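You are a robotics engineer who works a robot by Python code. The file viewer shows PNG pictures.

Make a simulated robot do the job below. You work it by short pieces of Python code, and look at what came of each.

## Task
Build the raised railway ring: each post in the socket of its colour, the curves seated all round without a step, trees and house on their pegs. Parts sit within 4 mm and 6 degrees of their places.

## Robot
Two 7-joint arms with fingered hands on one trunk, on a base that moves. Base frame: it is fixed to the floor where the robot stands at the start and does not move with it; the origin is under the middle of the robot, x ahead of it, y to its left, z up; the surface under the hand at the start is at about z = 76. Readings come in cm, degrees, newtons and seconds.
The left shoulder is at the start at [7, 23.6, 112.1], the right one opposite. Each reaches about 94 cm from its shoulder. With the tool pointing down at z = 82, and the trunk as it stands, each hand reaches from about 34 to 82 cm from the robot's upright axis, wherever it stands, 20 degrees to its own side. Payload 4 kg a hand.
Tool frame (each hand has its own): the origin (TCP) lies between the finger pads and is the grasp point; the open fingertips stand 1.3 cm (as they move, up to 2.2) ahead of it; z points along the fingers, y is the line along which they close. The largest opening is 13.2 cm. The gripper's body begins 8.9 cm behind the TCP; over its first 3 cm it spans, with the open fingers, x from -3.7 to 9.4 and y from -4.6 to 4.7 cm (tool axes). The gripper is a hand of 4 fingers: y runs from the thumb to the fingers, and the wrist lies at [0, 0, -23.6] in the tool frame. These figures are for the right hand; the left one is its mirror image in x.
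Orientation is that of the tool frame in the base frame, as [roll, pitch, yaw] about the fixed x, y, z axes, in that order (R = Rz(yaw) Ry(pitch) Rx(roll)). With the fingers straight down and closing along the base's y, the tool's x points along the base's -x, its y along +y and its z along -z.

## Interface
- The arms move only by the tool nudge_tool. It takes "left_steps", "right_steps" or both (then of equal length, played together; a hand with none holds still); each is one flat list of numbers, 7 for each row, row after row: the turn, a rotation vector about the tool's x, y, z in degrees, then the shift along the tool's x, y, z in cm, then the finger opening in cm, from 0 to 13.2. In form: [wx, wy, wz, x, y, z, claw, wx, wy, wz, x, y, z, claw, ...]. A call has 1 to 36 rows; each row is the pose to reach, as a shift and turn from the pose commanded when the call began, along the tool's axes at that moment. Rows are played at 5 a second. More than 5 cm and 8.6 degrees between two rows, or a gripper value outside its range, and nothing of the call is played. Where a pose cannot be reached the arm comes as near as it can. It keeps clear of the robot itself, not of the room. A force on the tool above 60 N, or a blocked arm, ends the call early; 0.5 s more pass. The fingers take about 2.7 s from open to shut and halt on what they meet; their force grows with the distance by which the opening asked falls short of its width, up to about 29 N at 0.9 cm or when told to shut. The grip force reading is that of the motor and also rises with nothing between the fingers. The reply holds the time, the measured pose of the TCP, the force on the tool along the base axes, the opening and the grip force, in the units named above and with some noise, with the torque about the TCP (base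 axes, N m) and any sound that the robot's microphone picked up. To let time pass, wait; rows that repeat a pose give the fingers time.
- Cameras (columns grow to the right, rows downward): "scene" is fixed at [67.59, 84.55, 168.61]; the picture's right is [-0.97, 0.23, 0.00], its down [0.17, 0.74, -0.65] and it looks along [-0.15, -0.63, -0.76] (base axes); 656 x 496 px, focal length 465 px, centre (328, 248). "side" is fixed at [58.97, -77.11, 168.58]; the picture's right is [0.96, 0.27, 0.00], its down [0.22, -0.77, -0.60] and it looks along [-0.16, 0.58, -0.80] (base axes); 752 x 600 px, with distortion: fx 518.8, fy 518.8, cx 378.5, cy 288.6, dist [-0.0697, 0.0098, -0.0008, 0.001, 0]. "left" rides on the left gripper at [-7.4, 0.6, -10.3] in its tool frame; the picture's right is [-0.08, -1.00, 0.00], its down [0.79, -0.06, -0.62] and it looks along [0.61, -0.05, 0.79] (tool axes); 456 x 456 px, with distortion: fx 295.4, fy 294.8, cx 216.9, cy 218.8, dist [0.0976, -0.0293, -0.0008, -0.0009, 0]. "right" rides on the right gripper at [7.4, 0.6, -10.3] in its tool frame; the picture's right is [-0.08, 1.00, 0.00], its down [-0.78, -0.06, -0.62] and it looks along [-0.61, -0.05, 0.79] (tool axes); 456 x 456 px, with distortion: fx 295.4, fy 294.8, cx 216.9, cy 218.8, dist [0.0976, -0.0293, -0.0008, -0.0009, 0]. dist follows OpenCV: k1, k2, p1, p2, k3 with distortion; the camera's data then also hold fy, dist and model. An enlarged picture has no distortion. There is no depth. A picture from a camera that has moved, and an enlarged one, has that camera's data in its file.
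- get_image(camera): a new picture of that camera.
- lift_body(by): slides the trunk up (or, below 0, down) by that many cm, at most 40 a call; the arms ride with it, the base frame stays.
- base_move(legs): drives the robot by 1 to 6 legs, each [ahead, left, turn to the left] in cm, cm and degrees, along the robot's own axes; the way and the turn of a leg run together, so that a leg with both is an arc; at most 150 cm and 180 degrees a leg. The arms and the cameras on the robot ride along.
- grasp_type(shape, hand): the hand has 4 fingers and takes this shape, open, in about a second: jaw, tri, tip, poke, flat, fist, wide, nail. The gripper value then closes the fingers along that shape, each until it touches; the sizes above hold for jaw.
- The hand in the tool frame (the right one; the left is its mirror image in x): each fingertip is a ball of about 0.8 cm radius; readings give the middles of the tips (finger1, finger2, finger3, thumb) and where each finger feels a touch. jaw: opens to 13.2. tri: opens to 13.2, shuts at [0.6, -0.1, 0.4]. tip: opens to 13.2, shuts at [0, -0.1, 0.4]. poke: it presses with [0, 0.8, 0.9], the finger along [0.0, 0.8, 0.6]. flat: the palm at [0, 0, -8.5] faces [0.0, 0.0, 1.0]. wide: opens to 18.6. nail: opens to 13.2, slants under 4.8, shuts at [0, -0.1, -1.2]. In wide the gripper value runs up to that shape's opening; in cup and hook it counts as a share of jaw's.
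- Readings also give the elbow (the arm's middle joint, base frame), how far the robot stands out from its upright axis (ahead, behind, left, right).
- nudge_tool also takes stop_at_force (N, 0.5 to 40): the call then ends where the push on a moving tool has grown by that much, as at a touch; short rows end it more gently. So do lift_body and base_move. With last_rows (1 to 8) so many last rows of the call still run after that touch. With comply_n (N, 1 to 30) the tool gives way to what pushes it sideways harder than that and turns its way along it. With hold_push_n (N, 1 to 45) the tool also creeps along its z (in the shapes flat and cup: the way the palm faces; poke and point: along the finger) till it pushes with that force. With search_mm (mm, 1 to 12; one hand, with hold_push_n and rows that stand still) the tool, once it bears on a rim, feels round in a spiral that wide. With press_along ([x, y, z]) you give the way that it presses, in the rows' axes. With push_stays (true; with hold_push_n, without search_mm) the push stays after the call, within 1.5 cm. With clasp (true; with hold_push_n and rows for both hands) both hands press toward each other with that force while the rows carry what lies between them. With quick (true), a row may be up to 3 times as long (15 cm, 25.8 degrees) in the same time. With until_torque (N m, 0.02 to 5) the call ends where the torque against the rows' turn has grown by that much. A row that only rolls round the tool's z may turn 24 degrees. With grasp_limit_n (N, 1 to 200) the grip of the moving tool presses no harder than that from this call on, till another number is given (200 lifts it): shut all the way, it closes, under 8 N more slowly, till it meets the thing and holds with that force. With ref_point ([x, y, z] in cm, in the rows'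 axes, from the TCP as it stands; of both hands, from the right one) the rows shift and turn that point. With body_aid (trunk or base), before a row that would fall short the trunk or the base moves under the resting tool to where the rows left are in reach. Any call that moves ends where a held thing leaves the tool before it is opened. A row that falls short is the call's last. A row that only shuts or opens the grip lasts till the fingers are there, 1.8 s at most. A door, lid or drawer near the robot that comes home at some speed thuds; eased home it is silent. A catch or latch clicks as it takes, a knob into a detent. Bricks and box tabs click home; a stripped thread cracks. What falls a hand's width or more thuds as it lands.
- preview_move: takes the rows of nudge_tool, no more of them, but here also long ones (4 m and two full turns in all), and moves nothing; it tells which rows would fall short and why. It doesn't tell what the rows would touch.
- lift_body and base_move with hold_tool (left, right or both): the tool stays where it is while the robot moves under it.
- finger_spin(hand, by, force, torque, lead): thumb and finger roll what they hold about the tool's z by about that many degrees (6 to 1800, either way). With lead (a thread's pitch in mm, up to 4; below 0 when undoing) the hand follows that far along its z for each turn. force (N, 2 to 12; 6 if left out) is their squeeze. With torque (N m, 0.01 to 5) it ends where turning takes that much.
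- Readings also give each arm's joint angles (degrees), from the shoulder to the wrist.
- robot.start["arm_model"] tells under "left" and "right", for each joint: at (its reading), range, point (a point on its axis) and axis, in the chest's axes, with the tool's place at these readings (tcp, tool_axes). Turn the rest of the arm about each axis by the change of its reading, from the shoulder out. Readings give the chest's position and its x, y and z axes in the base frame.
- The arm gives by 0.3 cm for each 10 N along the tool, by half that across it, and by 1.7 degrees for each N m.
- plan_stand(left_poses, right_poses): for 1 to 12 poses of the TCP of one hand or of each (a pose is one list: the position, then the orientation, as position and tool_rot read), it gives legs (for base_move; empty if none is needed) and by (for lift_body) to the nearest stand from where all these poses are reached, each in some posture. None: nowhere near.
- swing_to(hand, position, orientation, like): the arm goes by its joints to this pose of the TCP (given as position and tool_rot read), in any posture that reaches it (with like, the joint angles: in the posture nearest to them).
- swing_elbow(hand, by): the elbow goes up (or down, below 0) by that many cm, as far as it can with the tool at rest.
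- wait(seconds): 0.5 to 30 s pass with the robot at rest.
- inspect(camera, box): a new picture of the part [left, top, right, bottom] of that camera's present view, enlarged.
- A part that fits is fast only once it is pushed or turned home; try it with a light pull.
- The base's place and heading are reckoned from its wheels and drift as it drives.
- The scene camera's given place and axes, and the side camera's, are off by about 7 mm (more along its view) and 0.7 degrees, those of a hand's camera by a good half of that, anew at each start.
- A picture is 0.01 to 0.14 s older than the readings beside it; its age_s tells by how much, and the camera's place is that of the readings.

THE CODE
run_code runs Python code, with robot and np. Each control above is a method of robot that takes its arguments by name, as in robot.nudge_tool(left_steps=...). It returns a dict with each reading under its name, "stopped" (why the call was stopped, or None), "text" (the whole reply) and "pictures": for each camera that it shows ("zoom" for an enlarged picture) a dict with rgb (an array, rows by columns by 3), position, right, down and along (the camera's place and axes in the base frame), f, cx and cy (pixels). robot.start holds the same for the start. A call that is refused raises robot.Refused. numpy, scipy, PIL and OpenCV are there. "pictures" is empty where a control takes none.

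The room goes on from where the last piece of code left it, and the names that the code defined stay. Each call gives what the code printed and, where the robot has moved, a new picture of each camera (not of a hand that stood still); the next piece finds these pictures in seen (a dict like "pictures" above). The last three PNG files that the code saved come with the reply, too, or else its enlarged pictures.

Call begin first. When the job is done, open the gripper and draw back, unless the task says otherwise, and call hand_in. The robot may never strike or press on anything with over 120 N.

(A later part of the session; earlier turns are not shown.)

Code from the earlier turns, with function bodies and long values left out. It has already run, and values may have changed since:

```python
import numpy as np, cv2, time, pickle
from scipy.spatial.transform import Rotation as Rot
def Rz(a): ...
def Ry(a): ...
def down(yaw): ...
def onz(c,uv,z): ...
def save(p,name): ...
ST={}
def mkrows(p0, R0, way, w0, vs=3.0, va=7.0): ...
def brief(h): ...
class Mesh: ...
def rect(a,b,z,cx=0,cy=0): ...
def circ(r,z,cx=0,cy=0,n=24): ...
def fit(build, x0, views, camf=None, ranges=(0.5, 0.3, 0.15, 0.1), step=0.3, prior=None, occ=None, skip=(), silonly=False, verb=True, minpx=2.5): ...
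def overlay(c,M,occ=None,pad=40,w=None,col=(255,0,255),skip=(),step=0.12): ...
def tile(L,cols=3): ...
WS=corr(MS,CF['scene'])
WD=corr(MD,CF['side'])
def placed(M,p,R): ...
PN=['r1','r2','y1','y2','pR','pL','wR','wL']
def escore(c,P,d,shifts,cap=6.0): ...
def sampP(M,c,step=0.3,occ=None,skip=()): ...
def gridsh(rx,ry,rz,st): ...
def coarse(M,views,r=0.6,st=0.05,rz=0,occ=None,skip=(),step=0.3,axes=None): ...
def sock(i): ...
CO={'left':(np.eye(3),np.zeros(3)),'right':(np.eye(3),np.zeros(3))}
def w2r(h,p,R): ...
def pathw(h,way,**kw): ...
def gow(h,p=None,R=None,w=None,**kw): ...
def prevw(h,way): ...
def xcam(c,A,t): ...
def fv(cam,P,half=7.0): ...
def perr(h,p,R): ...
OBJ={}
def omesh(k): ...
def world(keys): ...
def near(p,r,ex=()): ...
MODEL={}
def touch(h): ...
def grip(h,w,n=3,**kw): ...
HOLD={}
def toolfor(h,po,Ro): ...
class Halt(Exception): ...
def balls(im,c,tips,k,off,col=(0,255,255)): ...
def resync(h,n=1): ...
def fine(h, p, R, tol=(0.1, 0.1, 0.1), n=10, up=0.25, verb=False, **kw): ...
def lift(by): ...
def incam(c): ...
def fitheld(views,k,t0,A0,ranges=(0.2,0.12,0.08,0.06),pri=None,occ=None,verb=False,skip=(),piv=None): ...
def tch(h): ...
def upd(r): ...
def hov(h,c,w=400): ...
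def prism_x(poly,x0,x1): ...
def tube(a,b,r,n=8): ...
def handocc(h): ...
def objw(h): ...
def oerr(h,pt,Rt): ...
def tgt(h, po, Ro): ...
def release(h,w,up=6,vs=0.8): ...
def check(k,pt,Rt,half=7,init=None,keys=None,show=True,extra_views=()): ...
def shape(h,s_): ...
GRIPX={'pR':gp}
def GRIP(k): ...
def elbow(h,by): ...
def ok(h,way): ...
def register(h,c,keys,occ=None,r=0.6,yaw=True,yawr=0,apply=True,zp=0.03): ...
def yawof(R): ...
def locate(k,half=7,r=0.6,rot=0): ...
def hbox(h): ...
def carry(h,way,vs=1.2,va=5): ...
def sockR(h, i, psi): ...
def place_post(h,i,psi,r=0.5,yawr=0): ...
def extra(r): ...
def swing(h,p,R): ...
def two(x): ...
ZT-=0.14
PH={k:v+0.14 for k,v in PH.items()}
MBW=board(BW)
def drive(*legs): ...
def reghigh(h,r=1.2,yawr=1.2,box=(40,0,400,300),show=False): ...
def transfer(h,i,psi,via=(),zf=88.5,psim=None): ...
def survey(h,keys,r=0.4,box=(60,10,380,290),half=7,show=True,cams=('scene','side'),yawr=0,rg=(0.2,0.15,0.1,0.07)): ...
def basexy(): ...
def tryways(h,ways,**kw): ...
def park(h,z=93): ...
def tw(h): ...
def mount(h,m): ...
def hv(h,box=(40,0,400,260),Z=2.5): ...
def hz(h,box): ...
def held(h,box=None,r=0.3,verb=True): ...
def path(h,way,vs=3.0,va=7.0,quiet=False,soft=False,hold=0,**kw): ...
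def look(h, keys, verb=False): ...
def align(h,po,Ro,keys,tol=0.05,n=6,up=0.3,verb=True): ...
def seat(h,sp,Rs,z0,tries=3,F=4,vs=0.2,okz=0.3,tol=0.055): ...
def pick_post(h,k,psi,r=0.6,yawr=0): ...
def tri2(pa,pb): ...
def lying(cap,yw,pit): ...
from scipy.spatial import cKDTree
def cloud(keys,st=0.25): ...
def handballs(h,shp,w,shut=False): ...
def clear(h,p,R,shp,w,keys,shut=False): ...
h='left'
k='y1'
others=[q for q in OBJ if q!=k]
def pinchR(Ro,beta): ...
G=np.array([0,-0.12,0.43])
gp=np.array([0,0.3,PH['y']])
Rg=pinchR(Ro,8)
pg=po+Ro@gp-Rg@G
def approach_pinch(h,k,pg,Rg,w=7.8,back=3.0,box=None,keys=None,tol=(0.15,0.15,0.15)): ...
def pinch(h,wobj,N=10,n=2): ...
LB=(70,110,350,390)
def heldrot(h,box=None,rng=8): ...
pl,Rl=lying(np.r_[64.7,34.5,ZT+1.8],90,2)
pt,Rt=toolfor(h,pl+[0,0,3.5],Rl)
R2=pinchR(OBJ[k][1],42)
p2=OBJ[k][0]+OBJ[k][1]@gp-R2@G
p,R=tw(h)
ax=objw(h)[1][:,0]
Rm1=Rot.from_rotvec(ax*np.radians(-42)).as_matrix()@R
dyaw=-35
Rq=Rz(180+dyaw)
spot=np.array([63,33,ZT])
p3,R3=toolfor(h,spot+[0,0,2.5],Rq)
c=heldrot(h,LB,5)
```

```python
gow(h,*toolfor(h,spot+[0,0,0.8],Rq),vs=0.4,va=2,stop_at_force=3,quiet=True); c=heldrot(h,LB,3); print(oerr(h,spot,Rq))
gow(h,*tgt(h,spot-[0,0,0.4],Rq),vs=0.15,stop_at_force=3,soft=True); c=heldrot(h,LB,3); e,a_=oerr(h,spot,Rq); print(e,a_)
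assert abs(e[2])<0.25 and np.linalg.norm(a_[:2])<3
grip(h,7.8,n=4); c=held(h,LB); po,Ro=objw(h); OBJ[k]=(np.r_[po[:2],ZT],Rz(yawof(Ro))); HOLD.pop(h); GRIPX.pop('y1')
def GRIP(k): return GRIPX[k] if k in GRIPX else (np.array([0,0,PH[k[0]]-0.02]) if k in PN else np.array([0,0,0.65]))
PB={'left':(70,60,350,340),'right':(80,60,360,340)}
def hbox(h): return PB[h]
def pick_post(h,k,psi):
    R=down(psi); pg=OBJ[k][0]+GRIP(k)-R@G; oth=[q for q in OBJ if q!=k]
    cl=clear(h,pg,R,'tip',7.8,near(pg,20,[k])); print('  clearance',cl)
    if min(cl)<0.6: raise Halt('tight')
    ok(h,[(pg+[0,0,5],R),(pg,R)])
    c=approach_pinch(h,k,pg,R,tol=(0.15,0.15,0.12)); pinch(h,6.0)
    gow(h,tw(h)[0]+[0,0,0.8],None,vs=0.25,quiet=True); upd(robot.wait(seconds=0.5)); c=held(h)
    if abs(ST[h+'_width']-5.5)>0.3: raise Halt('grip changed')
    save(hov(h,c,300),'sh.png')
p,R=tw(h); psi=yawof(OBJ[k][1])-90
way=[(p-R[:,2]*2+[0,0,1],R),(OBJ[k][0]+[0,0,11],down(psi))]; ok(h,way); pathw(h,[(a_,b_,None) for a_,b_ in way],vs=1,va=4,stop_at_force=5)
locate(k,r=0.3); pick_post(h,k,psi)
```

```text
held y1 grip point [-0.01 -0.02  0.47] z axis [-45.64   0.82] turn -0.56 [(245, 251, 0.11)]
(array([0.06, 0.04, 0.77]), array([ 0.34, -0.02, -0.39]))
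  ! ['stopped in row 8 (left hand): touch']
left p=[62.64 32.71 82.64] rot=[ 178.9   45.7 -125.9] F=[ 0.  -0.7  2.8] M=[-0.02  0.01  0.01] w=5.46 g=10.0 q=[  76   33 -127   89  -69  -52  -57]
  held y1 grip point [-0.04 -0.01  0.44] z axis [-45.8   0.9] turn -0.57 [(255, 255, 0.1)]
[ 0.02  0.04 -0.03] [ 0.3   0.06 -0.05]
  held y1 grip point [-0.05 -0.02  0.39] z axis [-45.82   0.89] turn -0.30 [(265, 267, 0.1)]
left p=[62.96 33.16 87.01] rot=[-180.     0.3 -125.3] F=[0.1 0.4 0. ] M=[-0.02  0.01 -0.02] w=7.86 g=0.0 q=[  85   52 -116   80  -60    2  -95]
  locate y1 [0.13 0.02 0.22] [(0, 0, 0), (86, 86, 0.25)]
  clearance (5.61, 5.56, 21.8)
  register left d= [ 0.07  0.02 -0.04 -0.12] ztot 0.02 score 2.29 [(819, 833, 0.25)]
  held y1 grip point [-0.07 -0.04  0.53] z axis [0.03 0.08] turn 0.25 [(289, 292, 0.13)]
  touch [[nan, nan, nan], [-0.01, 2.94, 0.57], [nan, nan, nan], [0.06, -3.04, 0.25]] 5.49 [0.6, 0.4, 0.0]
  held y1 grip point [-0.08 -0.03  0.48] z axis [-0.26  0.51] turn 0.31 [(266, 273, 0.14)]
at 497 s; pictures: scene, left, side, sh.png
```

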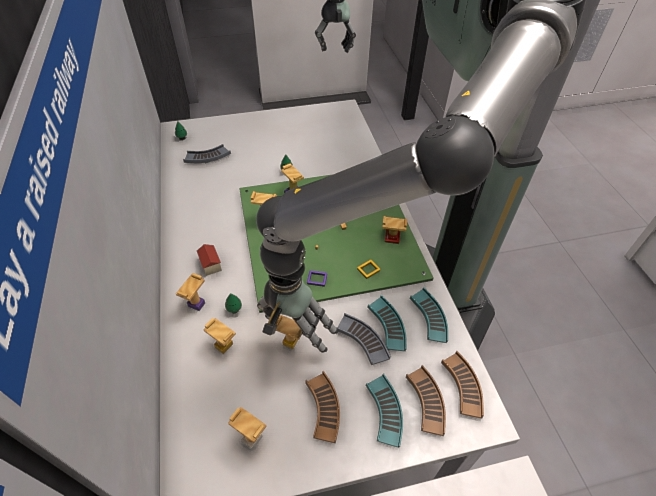

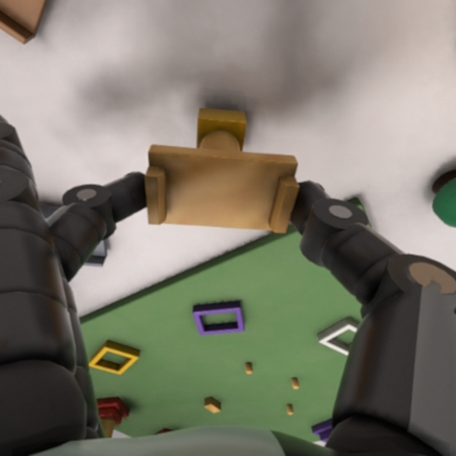

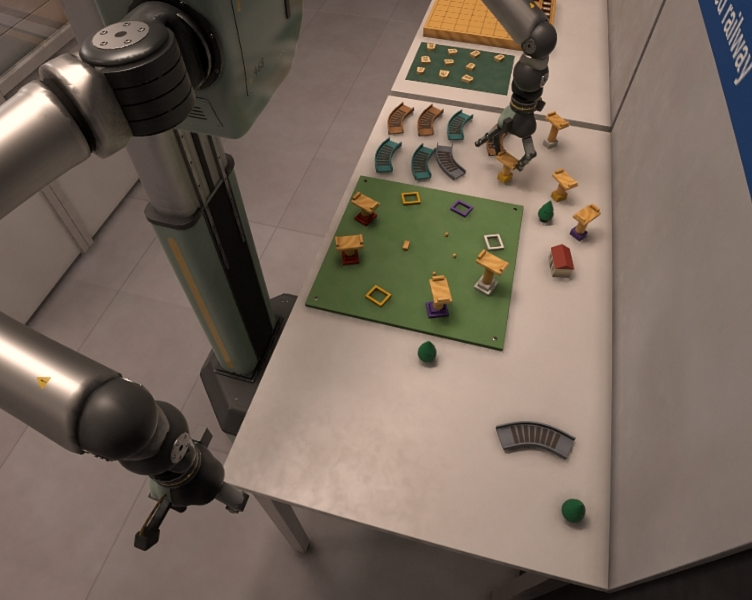

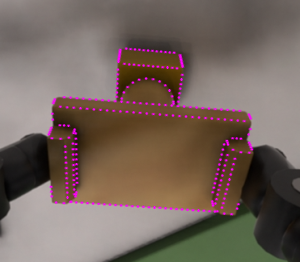

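```python
def tree(g):
    tr,th,br,bc,bh,cr,cz,tz,tt=g; M=Mesh(); M.loft([circ(tr,0),circ(tr,th)],tag='trunk')
    a=np.radians(np.linspace(-65,65,9)); M.loft([circ(br*np.cos(t),bc+bh*np.sin(t)) for t in a],tag='body'); M.loft([circ(cr,cz),circ(tt,tz)],tag='cone'); return M
def house(g):
    a,b,hh,ra,rb,ez,rz=g; M=Mesh(); M.loft([rect(a,b,0),rect(a,b,hh)],tag='walls')
    t=np.array([[-ra/2,0,ez],[ra/2,0,ez],[0,0,rz]]); M.loft([t+[0,rb/2,0],t-[0,rb/2,0]],tag='roof'); return M
GT=np.array([0.9,1.3,1.8,2.5,1.5,1.45,3.5,6.55,0.12]); GH=np.array([4.0,5.8,3.3,4.35,6.2,3.3,4.7])
for q,xy in(('T1',onz(WS,[(205,153)],82.5)[0][:2]),('T2',[54.9,-24.68]),('T3',[74.67,21.47])): MODEL[q]=tree(GT); OBJ[q]=(np.r_[xy,ZT],np.eye(3))
MODEL['H']=house(GH); OBJ['H']=(np.array([79.37,6.86,ZT]),Rz(12.7))
def bt(x):
    M=Mesh()
    for j,q in enumerate(('T1','T2','T3')): M.merge(tree(x[:9]),None,OBJ[q][0]+[x[9+2*j],x[10+2*j],0])
    return M
MD2=WD
x=fit(bt,np.r_[GT,np.zeros(6)],[WS,WD],ranges=(0.3,0.2,0.12,0.08),prior=lambda x:(x[:9]-GT)/0.15); GT=x[:9]; print(x)
for j,q in enumerate(('T1','T2','T3')): MODEL[q]=tree(GT); OBJ[q]=(OBJ[q][0]+[x[9+2*j],x[10+2*j],0],np.eye(3))
x=fit(lambda x:placed(house(x[:7]),OBJ['H'][0]+[x[7],x[8],0],Rz(x[9])),np.r_[GH,0,0,12.7],[WS,WD],ranges=(0.3,0.2,0.12,0.08),prior=lambda x:(x[:7]-GH)/0.3); GH=x[:7]; print(x)
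MODEL['H']=house(GH); OBJ['H']=(OBJ['H'][0]+[x[7],x[8],0],Rz(x[9])); print([OBJ[q][0] for q in('T1','T2','T3','H')])
ims=[overlay(v,omesh(q),w=260,pad=12,step=0.2) for q in('T3','H') for v in(WS,WD)]
def pathclear(h,way,w=None):
    p0,R0=tw(h); rows=mkrows(p0,R0,[(a,b,None) for a,b in way],0,1.5,10); hk=HOLD[h][0] if h in HOLD else None
    keys=[q for q in OBJ if q!=hk]; T=cKDTree(cloud(keys,0.4)); S=handballs(h,ST[h+'_shape'],ST[h+'_width'] if w is None else w,hk is not None)
    if hk:
        sv=OBJ[hk]; OBJ[hk]=HOLD[h][1:]; P=cloud([hk],0.8); OBJ[hk]=sv
    dh=do=dw=99
    for p,R,_ in rows:
        C=S[:,:3]@R.T+p; dh=min(dh,(T.query(C)[0]-S[:,3]).min()); dw=min(dw,92.3-(C[:,0]+S[:,3]).max())
        if hk: do=min(do,T.query(P@R.T+p)[0].min())
    return round(dh,1),round(do,1),round(dw,1)
def carry(h,way,vs=0.9,va=4,mc=1.0):
    cl=pathclear(h,way); print('  path clearance (hand, load, wall)',cl)
    if min(cl)<mc: raise Halt('path too tight')
    ok(h,way); pathw(h,[(a,b,None) for a,b in way],vs=vs,va=va)
def transfer(h,i,psi,via=(),zf=79.8):
    k=HOLD[h][0]; p,R=tw(h); sp,Rs=sockR(h,i,psi); pt,Rt=toolfor(h,np.r_[sp[:2],zf],Rs); z=pt[2]
    way=[(np.r_[p[:2],z],R)]+[(np.r_[v[:2],z],down(v[2])) for v in via]+[(pt,Rt)]
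    ok(h,way+[toolfor(h,sp,Rs)]); carry(h,way); heldrot(h,rng=3)
def place_post(h,i,psi,r=0.5,yawr=0):
    k=HOLD[h][0]; sp,Rs=sockR(h,i,psi); keys=['board']+near(sp,20,[k])
    ok(h,[toolfor(h,sp+[0,0,2],Rs),toolfor(h,sp+[0,0,-0.3],Rs)])
    gow(h,*toolfor(h,sp+[0,0,2.0],Rs),vs=0.6,stop_at_force=4,quiet=True)
    survey(h,keys,r=r,yawr=yawr); print('  at',oerr(h,sp,Rs))
    if register.sc<1.6: raise Halt('poor registration')
    seat(h,sp,Rs,1.25,F=3)
    release(h,7.8,up=9); OBJ[k]=(sp.copy(),Rs.copy())
    F=[fv(n,sp+[0,0,3],7) for n in('scene','side')]; save(tile([overlay(v,omesh(k),occ=MBW,w=300,pad=40,step=0.3) for v in F]),'sh.png')
transfer(h,5,-22,via=[(51,13,25),(44,-3,-22)])
place_post(h,5,-22)
save(tile(ims,4),'sh2.png')
```

```text
fit (found, sampled, median mm): [(283, 287, 0.25), (246, 254, 0.24)]
[ 1.03  1.3   1.96  2.15  1.37  1.51  3.78  6.67  0.07  0.02 -0.04  0.   -0.04  0.04  0.07]
  fit (found, sampled, median mm): [(145, 145, 0.28), (164, 164, 0.25)]
[ 4.    5.84  3.3   4.48  6.3   3.24  4.69  0.01  0.04 12.5 ]
[array([ 85.51, -47.92,  75.95]), array([ 54.9 , -24.72,  75.95]), array([74.71, 21.54, 75.95]), array([79.38,  6.9 , 75.95])]
  path clearance (hand, load, wall) (np.float64(6.7), np.float64(5.9), np.float64(22.7))
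left p=[ 41.43 -13.74  86.75] rot=[179.9   0.3 158.1] F=[ 1.2 -0.2 -0.7] M=[ 0.02  0.01 -0.01] w=5.48 g=9.7 q=[  80   -4 -113  102  -70  -15  -96]
  held y1 grip point [-0.04 -0.1   0.55] z axis [2.99 0.14] turn 1.07 [(174, 270, 0.22)]
  register left d= [ 0.11 -0.1   0.    0.17] ztot 0.02 score 2.13 [(316, 326, 0.16)]
  drop scene [(159, 247, 0.16), (15, 27, 0.39), (137, 217, 0.27)]
  drop side [(161, 248, 0.16), (136, 217, 0.27)]
  survey y1 change [-0.05  0.03 -0.07  0.52  0.33 -0.3 ] [(161, 252, 0.14)] grip point [ 0.01 -0.1   0.62]
  at (array([-0.01, -0.04,  1.94]), array([ 0.4 , -0.32, -0.18]))
  align 0 [ 0.03 -0.05  0.03] [ 0.1  -0.03 -0.07]
  ! ['stopped in row 3 (left hand): touch']
  down [ 0.03 -0.05  1.27] [ 0.1  -0.03 -0.07] [0.2, 0.0, -0.5]
  held y1 grip point [-0.19 -0.03  0.87] z axis [ 0.78 -0.06] turn 0.79 [(246, 270, 0.21)]
  register left d= [ 0.11  0.01 -0.09  0.04] ztot -0.04 score 2.18 [(259, 261, 0.19)]
  drop side [(257, 264, 0.23), (24, 33, 0.22), (215, 238, 0.32)]
  drop scene [(251, 263, 0.17), (25, 32, 0.44)]
  survey y1 change [-0.08  0.05 -0.13  0.05  1.32  0.22] [(246, 262, 0.16)] grip point [-0.11 -0.01  1.01]
  align 0 [0.03 0.09 0.03] [ 0.18 -0.33  0.34]
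  align 1 [ 0.    0.15 -0.03] [ 0.18 -0.33 -0.26]
  align 2 [ 0.06 -0.05  0.1 ] [-0.22 -0.03 -0.16]
  align 3 [ 0.03 -0.03 -0.02] [-0.22 -0.03 -0.16]
  ! ['stopped in row 8 (left hand): touch']
  down [ 0.03 -0.03  0.02] [-0.22 -0.03 -0.16] [-0.4, -0.5, 0.2]
at 530 s; pictures: scene, left, side, sh.png, sh2.png
```

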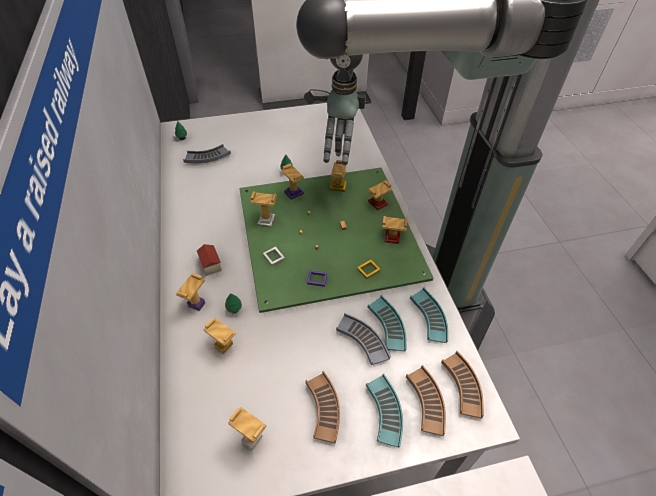

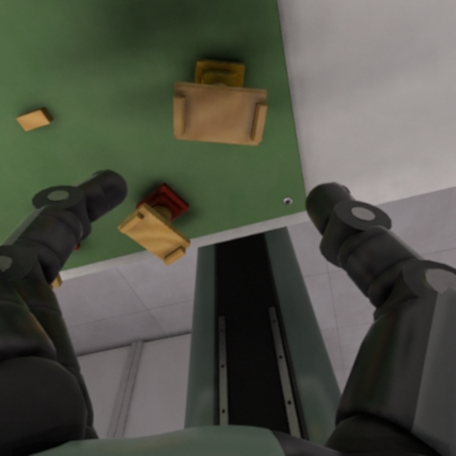

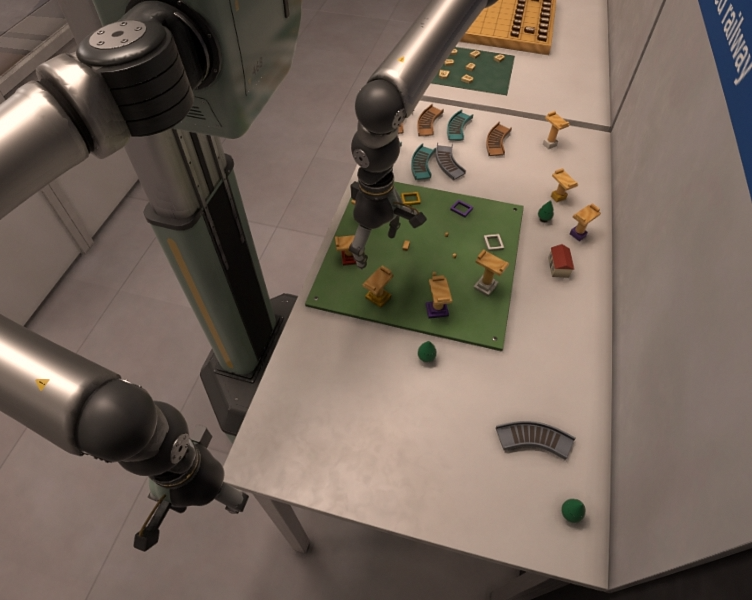

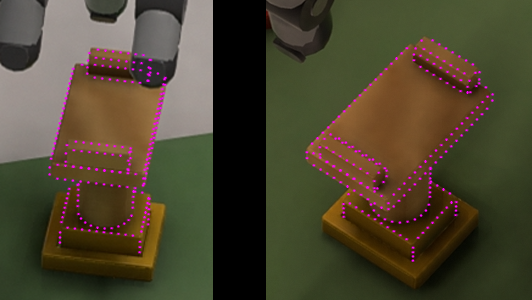

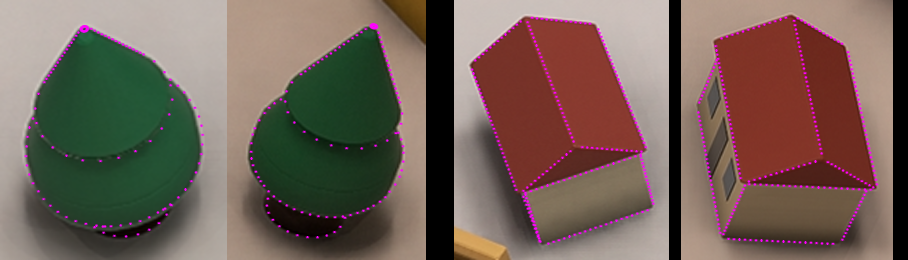

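```python
def GRIP(k): return GRIPX[k] if k in GRIPX else (np.array([0,0,PH[k[0]]-0.25]) if k in PN else np.array([0,0,0.5]))
def gp_now(h): k,t,A=HOLD[h]; return t+A@GRIP(k)
def track(h,box=None,verb=True,rot=0):
    k,t,A=HOLD[h]; c=hz(h,box or hbox(h)); ct=incam(c); g=gp_now(h); B=[]
    for a in (np.arange(-rot,rot+.1,1.5) if rot else [0]):
        Q=Ry(a); M=placed(MODEL[k],g+Q@(t-g),Q@A); P,d=sampP(M,ct,0.3); sh=gridsh(0.2,0.1,0.5,0.05)+[0,0,0.3]; sc=escore(ct,P,d,sh)/len(P); j=sc.argmax(); B.append((sc[j],a,sh[j]))
    sc,a,sh=max(B,key=lambda b:b[0]); Q=Ry(a); t=g+Q@(t-g)+sh; A=Q@A
    t1,A1,x=fitheld([ct],k,t,A,ranges=(0.1,0.08,0.06),pri=lambda x:np.r_[x[:3]/0.2,x[3:]/1.5],piv=g+sh); HOLD[h]=(k,t1,A1)
    if verb: print('  t=%.1f'%ST['time'],k,'grip',gp_now(h),'tilt',np.degrees(np.arcsin(A1[:2,2])),'g',ST[h+'_grip_force'],'w',ST[h+'_width'],'sc %.2f'%sc,fit.info[0])
    return c
def carry(h,way,vs=0.9,va=4,mc=1.0,seg=10,zmax=0.95):
    cl=pathclear(h,way); print('  path clearance (hand, load, wall)',[float(v) for v in cl])
    if min(cl)<mc: raise Halt('path too tight')
    ok(h,way); p0,R0=tw(h); rows=mkrows(p0,R0,[(a,b,None) for a,b in way],0,vs,va)
    for i in range(0,len(rows),seg):
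        pathw(h,[(a,b,None) for a,b,_ in rows[i:i+seg]],vs=vs*1.4,va=va*1.4,quiet=True); c=track(h)
        if gp_now(h)[2]>zmax: save(hov(h,c,300),'sh.png'); raise Halt('slipped in the fingers')
    print(brief(h))
def transfer(h,i,psi,via=(),zf=79.5,**kw):
    k=HOLD[h][0]; p,R=tw(h); sp,Rs=sockR(h,i,psi); pt,Rt=toolfor(h,np.r_[sp[:2],zf],Rs); z=pt[2]
    way=[(np.r_[p[:2],z],R)]+[(np.r_[v[:2],z],down(v[2])) for v in via]+[(pt,Rt)]
    ok(h,way+[toolfor(h,sp,Rs)]); carry(h,way,**kw)
pathw(h,[([48,5,95],down(20),None),([58,28,95],down(41),None)],quiet=True)
drive([5,12,0]); lift(-5)
for psi in(41.3,221.3):
    pg=OBJ['y2'][0]+GRIP('y2')-down(psi)@G; print(psi,clear(h,pg,down(psi),'tip',7.8,near(pg,20,['y2'])),prevw(h,[(pg+[0,0,8],down(psi)),(pg,down(psi))])[:100])
gow(h,[72,31,92],down(41.3)); c=reghigh(h)
pick_post(h,'y2',yawof(OBJ['y2'][1])-90)
for i in range(3): upd(robot.wait(seconds=3)); track(h)
```

```text
  base [13.68, 4.75, 0.2] []
41.3 (2.9, 5.33, 7.3) every row is in reach
221.3 (-0.43, 5.33, 5.1) left hand would fall short: row 3, 4, 5 (row 3: joint 3, 7 at its end (1 is at the shoulder); short 
left p=[71.9  30.6  91.91] rot=[ 179.7   -0.2 -138.8] F=[-0.4 -0.1 -0.2] M=[-0.03  0.01  0.  ] w=7.76 g=0.0 q=[  94   38 -110   84  -72    5  -92]
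  register left d= [ 0.1  -0.04 -0.12 -0.23] ztot -0.08 score 2.20 [(1169, 1179, 0.36)]
  clearance (2.9, 5.33, 7.3)
  register left d= [ 0.    0.15 -0.04  0.11] ztot -0.12 score 2.21 [(906, 969, 0.27)]
  held y2 grip point [-0.04 -0.07  0.57] z axis [-0.15 -0.13] turn 0.15 [(284, 293, 0.14)]
  held y2 grip point [-0.07 -0.1   0.43] z axis [-0.16 -0.16] turn 0.18 [(290, 293, 0.14)]
  touch [[nan, nan, nan], [-0.01, 2.87, 0.4], [nan, nan, nan], [0.01, -3.16, 0.35]] 5.51 [-0.2, 0.1, 0.2]
  held y2 grip point [-0.07 -0.02  0.4 ] z axis [-0.46  0.64] turn 0.06 [(270, 274, 0.15)]
  t=554.1 y2 grip [-0.07 -0.02  0.4 ] tilt [-0.47  0.67] g 9.9 w 5.51 sc 1.99 (269, 274, 0.14)
  t=557.6 y2 grip [-0.07 -0.02  0.4 ] tilt [-0.45  0.67] g 10.4 w 5.51 sc 1.97 (271, 274, 0.15)
  t=561.1 y2 grip [-0.07 -0.02  0.4 ] tilt [-0.48  0.67] g 10.1 w 5.51 sc 1.99 (269, 275, 0.14)
at 561 s; pictures: scene, right, left, side, sh.png
```

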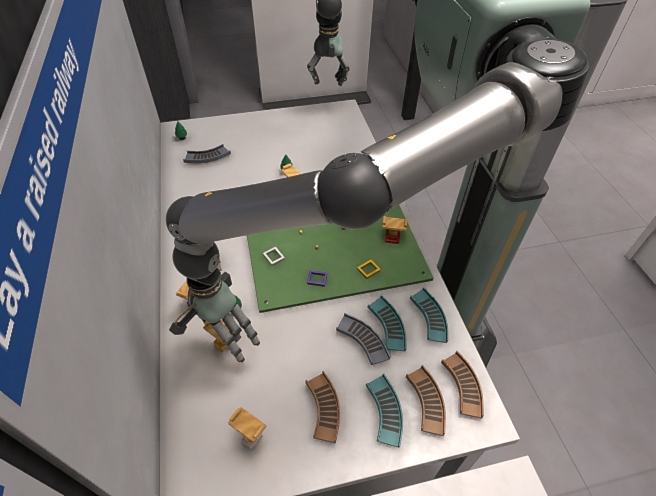

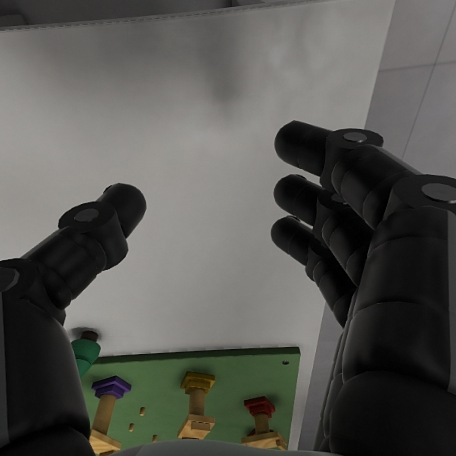

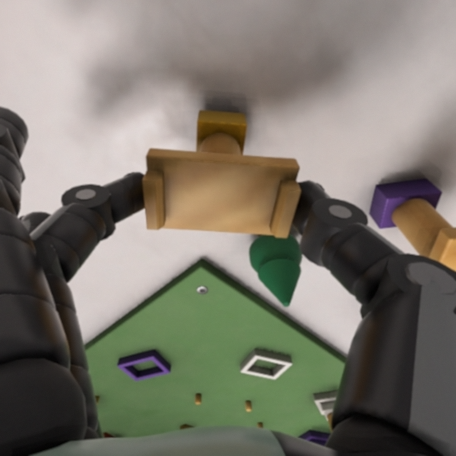

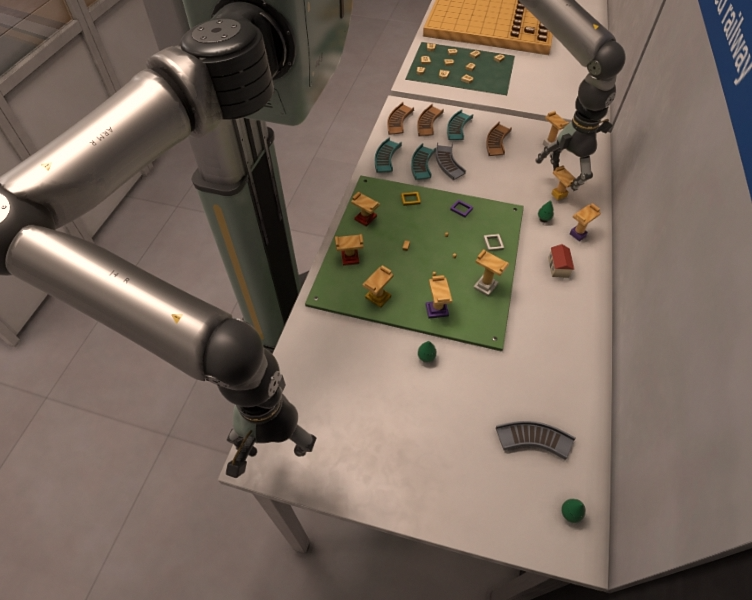

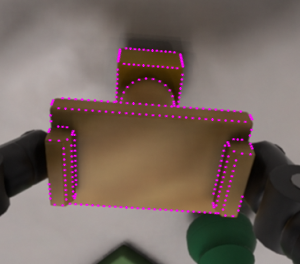

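```python
transfer(h,2,23,via=[(66,30,35),(50,20,25)])
place_post(h,2,23)
```

```text
path clearance (hand, load, wall) [4.7, 5.2, 7.3]
  t=563.9 y2 grip [-0.07 -0.02  0.39] tilt [-0.51  0.65] g 9.9 w 5.51 sc 2.04 (271, 276, 0.14)
  t=566.8 y2 grip [-0.08 -0.02  0.39] tilt [-0.47  0.68] g 10.2 w 5.51 sc 2.12 (275, 275, 0.14)
  t=569.8 y2 grip [-0.08 -0.01  0.38] tilt [-0.36  0.88] g 10.6 w 5.51 sc 2.13 (269, 272, 0.1)
  t=572.5 y2 grip [-0.11 -0.02  0.34] tilt [-0.32  0.7 ] g 10.4 w 5.51 sc 2.11 (255, 258, 0.09)
  t=575.4 y2 grip [-0.11 -0.02  0.34] tilt [-0.43  0.63] g 9.6 w 5.51 sc 2.14 (259, 271, 0.12)
left p=[40.81 17.7  86.36] rot=[ 179.6    0.5 -157. ] F=[-0.4 -0.2  0.1] M=[0.03 0.03 0.  ] w=5.51 g=9.6 q=[  85   27 -119  137  -72  -26  -49]
  register left d= [-0.14 -0.09  0.2   0.04] ztot 0.08 score 2.18 [(450, 452, 0.19)]
  survey y2 change [-0.02 -0.02 -0.01 -0.07 -0.16  0.09] [(256, 263, 0.17), (133, 135, 0.17), (220, 220, 0.19)] grip point [-0.08 -0.03  0.35]
  at (array([-0.07,  0.17,  2.19]), array([-0.2 ,  0.36,  0.02]))
  align 0 [-0.02 -0.13  0.05] [-0.3   0.36  0.02]
  align 1 [ 0.02  0.16 -0.03] [ 0.1  -0.04  0.02]
  align 2 [-0.01 -0.1  -0.06] [ 0.2  -0.04  0.02]
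  align 3 [ 0.08 -0.01  0.06] [ 0.1  -0.04 -0.08]
  align 4 [ 0.05 -0.01  0.06] [ 0.1  -0.04  0.02]
  ! ['stopped in row 9 (left hand): touch']
  down [ 0.04 -0.01  0.08] [0.1  0.06 0.12] [-0.1, 0.1, 0.6]
at 592 s; pictures: scene, left, side, sh.png
```

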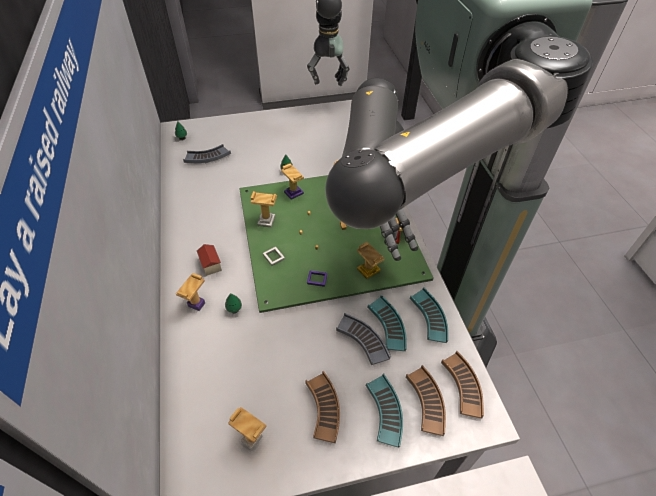

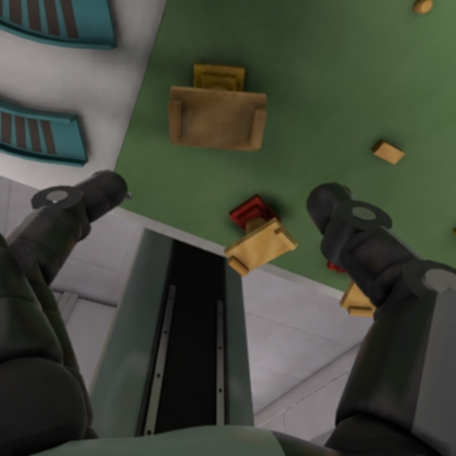

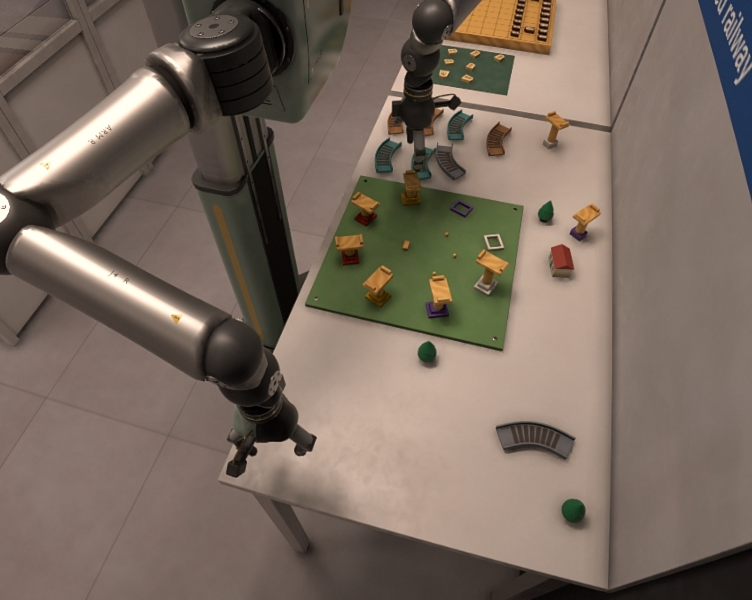

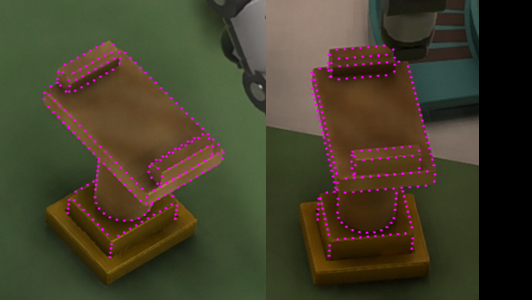

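```python
def align(h,po,Ro,keys,tol=0.05,n=6,up=0.3,verb=False):
    for i in range(n):
        p,R=tgt(h,po,Ro)
        if i: p0=tw(h)[0]; p=np.r_[p0[:2]+0.6*(p-p0)[:2],p[2]]
        gow(h,p+[0,0,up],R,quiet=True,stop_at_force=4); gow(h,p,R,quiet=True,stop_at_force=4)
        look(h,keys); e,a=oerr(h,po,Ro)
        if verb: print('  align',i,e,a)
        if np.abs(e[:2]).max()<tol and np.linalg.norm(a)<0.7: break
    print('  align',i,e,a)
psi=yawof(OBJ['wL'][1])-90
way=[([50,22,93],down(30)),([70,49,93],down(psi))]; print(pathclear(h,way)); ok(h,way); pathw(h,[(a,b,None) for a,b in way],quiet=True)
pick_post(h,'wL',psi)
transfer(h,0,113,via=[(68,38,70),(63,22,113)])
place_post(h,0,113)
```

```text
(np.float64(7.2), 99, np.float64(15.3))
  clearance (8.08, 7.33, 11.4)
  register left d= [ 0.11 -0.09 -0.09 -0.05] ztot 0.07 score 2.20 [(648, 654, 0.24)]
  held wL grip point [-0.01 -0.11  0.45] z axis [ 0.01 -0.15] turn 0.10 [(313, 321, 0.12)]
  touch [[nan, nan, nan], [-0.01, 2.92, 0.48], [nan, nan, nan], [0.03, -3.1, 0.26]] 5.48 [0.2, 0.4, -0.1]
  held wL grip point [-0.    0.01  0.41] z axis [-0.3   0.52] turn 0.08 [(297, 304, 0.13)]
  path clearance (hand, load, wall) [6.7, 6.5, 11.4]
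  t=609.5 wL grip [-0.    0.01  0.42] tilt [-0.26  0.55] g 9.9 w 5.49 sc 1.92 (285, 303, 0.12)
  t=612.5 wL grip [-0.03  0.01  0.38] tilt [-0.32  0.67] g 9.6 w 5.49 sc 2.01 (290, 300, 0.12)
  t=615.9 wL grip [-0.03  0.02  0.37] tilt [-0.3   0.61] g 9.9 w 5.49 sc 1.92 (294, 304, 0.12)
  t=618.9 wL grip [-0.03  0.02  0.38] tilt [-0.3   0.65] g 10.2 w 5.49 sc 1.98 (286, 301, 0.12)
  t=621.8 wL grip [-0.01  0.04  0.41] tilt [-0.37  0.77] g 9.8 w 5.49 sc 1.92 (201, 212, 0.08)
  t=623.6 wL grip [-0.03  0.04  0.39] tilt [-0.37  0.95] g 10.2 w 5.49 sc 1.80 (280, 294, 0.12)
left p=[63.51  8.62 88.2 ] rot=[179.8  -0.1 -67.2] F=[-0.2  0.3 -0.8] M=[-0.02 -0.01 -0.02] w=5.49 g=10.2 q=[  88   15 -109   92  -70   -2   10]
  register left d= [ 0.01  0.1   0.   -0.08] ztot 0.07 score 2.01 [(481, 482, 0.25)]
  survey wL change [ 0.01  0.01  0.04 -0.21  0.01 -0.16] [(232, 238, 0.15), (335, 340, 0.22), (364, 368, 0.16)] grip point [-0.04  0.02  0.35]
  at (array([-0.05, -0.11,  2.04]), array([-0.04, -0.14,  0.09]))
  align 0 [ 0.01 -0.01 -0.02] [ 0.06 -0.14  0.09]
  ! ['stopped in row 8 (left hand): touch']
  down [ 0.01 -0.01  0.03] [ 0.06 -0.14  0.09] [-0.2, -0.7, 0.2]
at 633 s; pictures: scene, left, side, sh.png
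```

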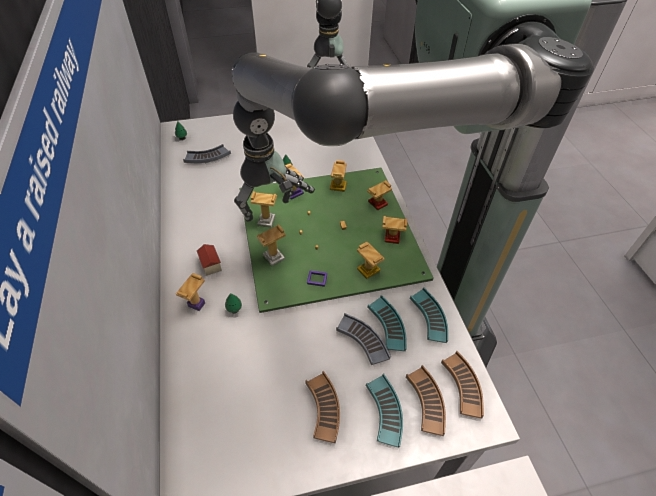

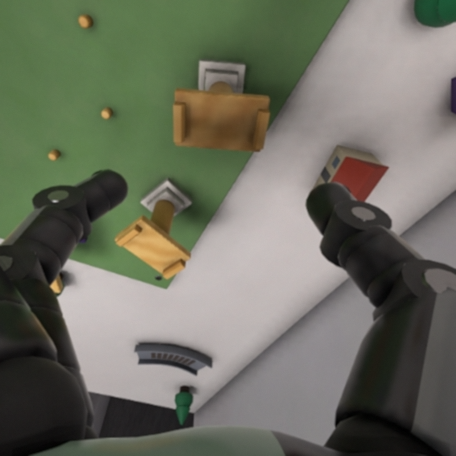

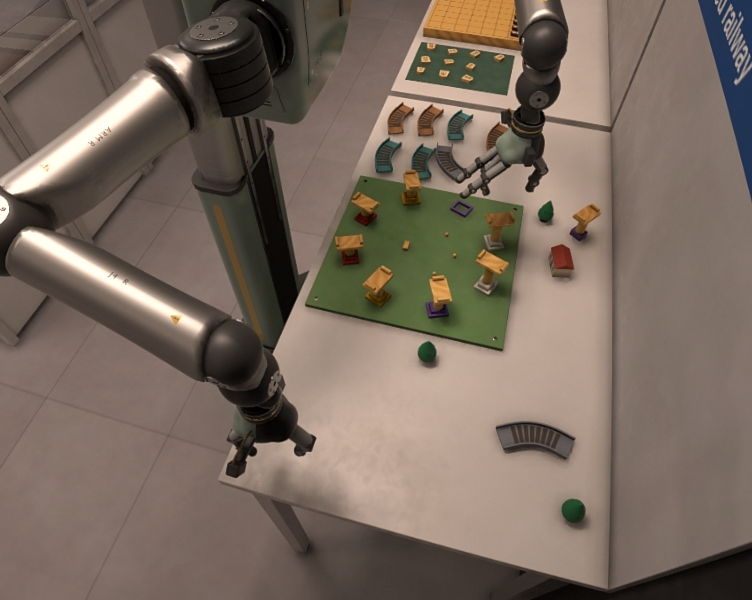

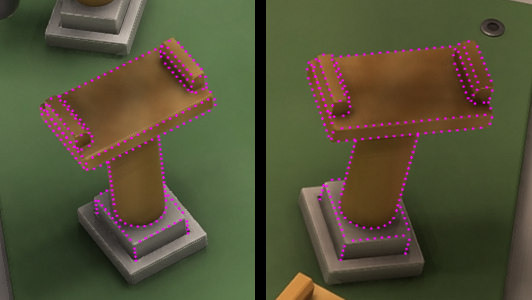

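```python
psi=yawof(OBJ['pL'][1])+270; pg=OBJ['pL'][0]+GRIP('pL')-down(psi)@G; print(psi)
way=[([70,14,94],down(130)),(pg+[0,0,7],down(psi))]; t=prevw(h,way+[(pg,down(psi))]); print(t)
if 'every' not in t: lift(-3)
print(pathclear(h,way)); ok(h,way); pathw(h,[(a,b,None) for a,b in way]); print(ST['stands out'])
pick_post(h,'pL',psi)
transfer(h,1,158,via=[(81,29,145),(68,31,150),(56,26,158)])
place_post(h,1,158)
```

```text
143.65239952125978
every row is in reach
(np.float64(5.3), 99, np.float64(1.5))
left p=[82.95 18.09 90.5 ] rot=[179.9   0.3 -36.2] F=[-0.2 -0.6  0.2] M=[ 0.06  0.03 -0.03] w=7.83 g=0.0 q=[  90    2 -123   36  -69   27    3]
[74.6, 28.8, 30.5, 68.0]
  clearance (3.34, 6.33, 1.5)
  register left d= [-0.09  0.04 -0.07  0.08] ztot -0.01 score 2.08 [(280, 283, 0.15)]
  held pL grip point [-0.07 -0.23  0.43] z axis [-0.06 -0.06] turn 0.21 [(305, 307, 0.14)]
  touch [[nan, nan, nan], [0.06, 3.02, 0.51], [nan, nan, nan], [0.01, -3.02, 0.37]] 5.46 [-0.2, -0.2, 0.4]
  held pL grip point [ 0.03 -0.18  0.46] z axis [-0.08 -0.44] turn 1.35 [(241, 294, 0.16)]
  path clearance (hand, load, wall) [4.0, 4.0, 1.5]
  t=649.1 pL grip [ 0.03 -0.19  0.45] tilt [-0.13 -0.52] g 10.1 w 5.46 sc 1.69 (243, 292, 0.16)
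  t=652.1 pL grip [ 0.04 -0.2   0.47] tilt [-0.19 -0.55] g 10.3 w 5.46 sc 1.68 (247, 297, 0.17)
  t=655.0 pL grip [ 0.03 -0.19  0.47] tilt [-0.3  -0.49] g 10.3 w 5.45 sc 1.65 (244, 298, 0.18)
  t=658.3 pL grip [ 0.02 -0.2   0.46] tilt [-0.22 -0.59] g 9.9 w 5.45 sc 1.63 (241, 295, 0.15)
  t=661.2 pL grip [ 0.02 -0.18  0.45] tilt [-0.16 -0.56] g 10.2 w 5.45 sc 1.60 (230, 285, 0.13)
  t=663.7 pL grip [ 0.   -0.2   0.43] tilt [-0.13 -0.66] g 10.2 w 5.45 sc 1.67 (219, 265, 0.17)
left p=[54.01 17.35 87.14] rot=[-179.3   -0.1  -20.6] F=[-0.2  0.4  0.5] M=[ 0.01 -0.01 -0.03] w=5.45 g=10.2 q=[  86   31 -112  117  -71  -14   63]
  register left d= [ 0.06 -0.17 -0.03 -0.01] ztot -0.04 score 2.14 [(368, 377, 0.14)]
  survey pL change [-0.07 -0.18  0.03  1.87 -0.8   1.19] [(119, 119, 0.13), (161, 163, 0.14), (174, 180, 0.12)] grip point [ 0.  -0.   0.4]
  at (array([0.07, 0.16, 2.01]), array([0.27, 2.08, 1.06]))
  align 1 [-0.05  0.01 -0.01] [ 0.2  -0.03  0.06]
  ! ['stopped in row 8 (left hand): touch']
  down [-0.04 -0.    0.06] [ 0.1  -0.13  0.06] [0.6, -0.4, 0.8]
at 675 s; pictures: scene, left, side, sh.png
```

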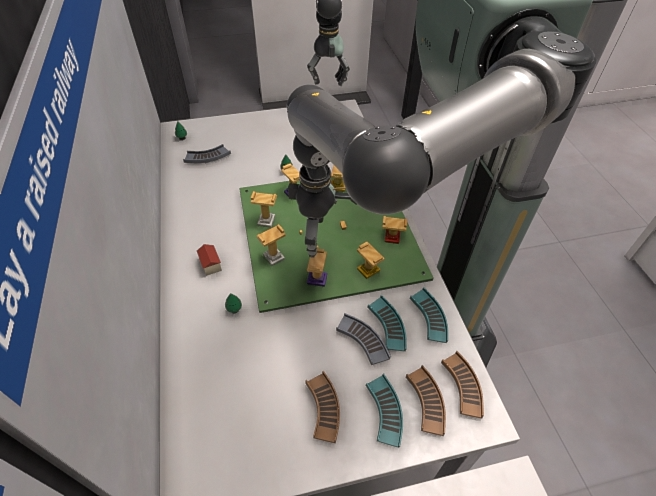

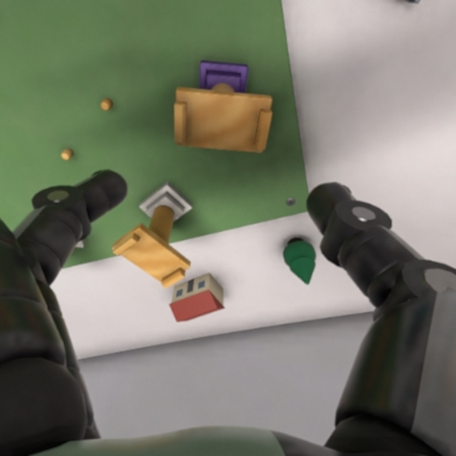

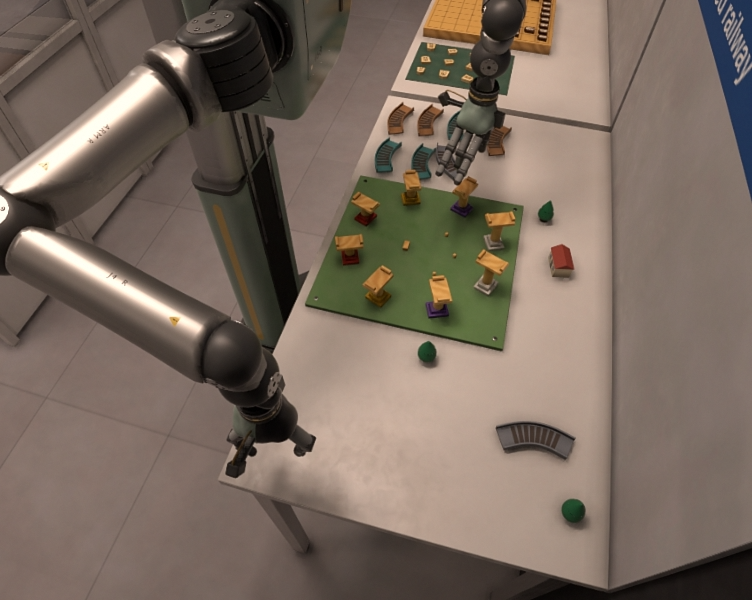

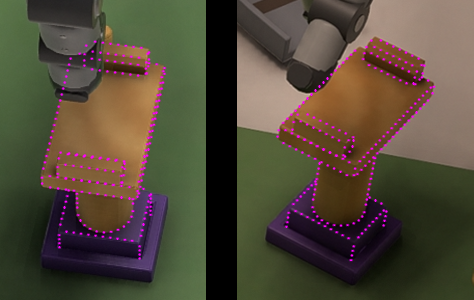

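```python
pathw('left',[([56,30,95],down(120),None)],quiet=True); park('left',z=90)
SLOT={'wL':0,'pL':1,'y2':2,'r1':3,'r2':4,'y1':5,'pR':6,'wR':7}
def measure_posts(upd_=True):
    for k,i in SLOT.items():
        sp,sa=sock(i); po,Ro=OBJ[k]; F=[fv(n,sp+[0,0,3],7) for n in('scene','side')]; oc=handocc('right').merge(world(['board']+near(sp,15,[k])))
        p1,R1,x=fitheld(F,k,po,Ro,ranges=(0.15,0.1,0.07),pri=lambda x:np.r_[x[:3]/0.1,x[3:]/0.5],occ=oc,piv=po+Ro@GRIP(k))
        if upd_: OBJ[k]=(p1,R1)
        Rs=Rz(sa); cap=p1+R1[:,2]*PH[k[0]]-sp-[0,0,PH[k[0]]]
        print(k,'cap (radial,tangent,z)',Rs.T@cap,'yaw %.1f tilt %.1f'%((yawof(R1)-sa+90)%180-90,np.degrees(np.arccos(min(1,R1[2,2])))),fit.info)
measure_posts()
h='right'; CO['right']=CO['left']; k='g2'; psi=yawof(OBJ[k][1])+90
way=[([40,-50,93],down(90)),([72,-38,93],down(140)),([77.5,-36,86],down(psi))]; print(pathclear(h,way)); ok(h,way); pathw(h,[(a,b,6.4) for a,b in way]); print(ST['right_shape'])
c=reghigh(h,show=True)
```

```text
left p=[35.72 62.69 90.28] rot=[180.    0.3 -90.1] F=[ 0.3 -0.2 -0.3] M=[ 0.03 -0.03  0.02] w=7.81 g=0.1 q=[  88  114 -109  114  -70   -8  -92]
wL cap (radial,tangent,z) [ 0.01 -0.03  0.  ] yaw 0.2 tilt 0.2 [(362, 362, 0.21), (362, 362, 0.17)]
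pL cap (radial,tangent,z) [0.03 0.   0.01] yaw 0.1 tilt 0.1 [(338, 338, 0.17), (345, 346, 0.15)]
y2 cap (radial,tangent,z) [ 0.04 -0.03  0.01] yaw -0.0 tilt 0.2 [(330, 331, 0.15), (330, 331, 0.15)]
r1 cap (radial,tangent,z) [-0.02  0.01  0.02] yaw 0.3 tilt 0.3 [(330, 330, 0.2), (325, 325, 0.2)]
r2 cap (radial,tangent,z) [ 0.02 -0.03  0.  ] yaw 0.4 tilt 0.2 [(328, 328, 0.2), (325, 325, 0.13)]
y1 cap (radial,tangent,z) [ 0.04 -0.02  0.  ] yaw -0.0 tilt 0.2 [(334, 334, 0.21), (329, 330, 0.12)]
pR cap (radial,tangent,z) [ 0.06  0.02 -0.  ] yaw 0.1 tilt 0.3 [(357, 359, 0.23), (339, 341, 0.13)]
wR cap (radial,tangent,z) [-0.02  0.02  0.01] yaw 0.1 tilt 0.1 [(362, 362, 0.16), (355, 365, 0.16)]
(np.float64(7.0), 99, np.float64(5.2))
right p=[ 77.45 -36.1   86.06] rot=[179.9  -0.1   5.4] F=[-0.4 -0.1  0.2] M=[ 0.    0.02 -0.02] w=6.31 g=0.0 q=[  87   34 -121   51  -61   18 -164]
jaw
  register right d= [ 0.13 -0.03 -0.02  0.12] ztot -0.05 score 2.13 [(468, 475, 0.17)]
at 686 s; pictures: scene, right, left, side, sh.png
```

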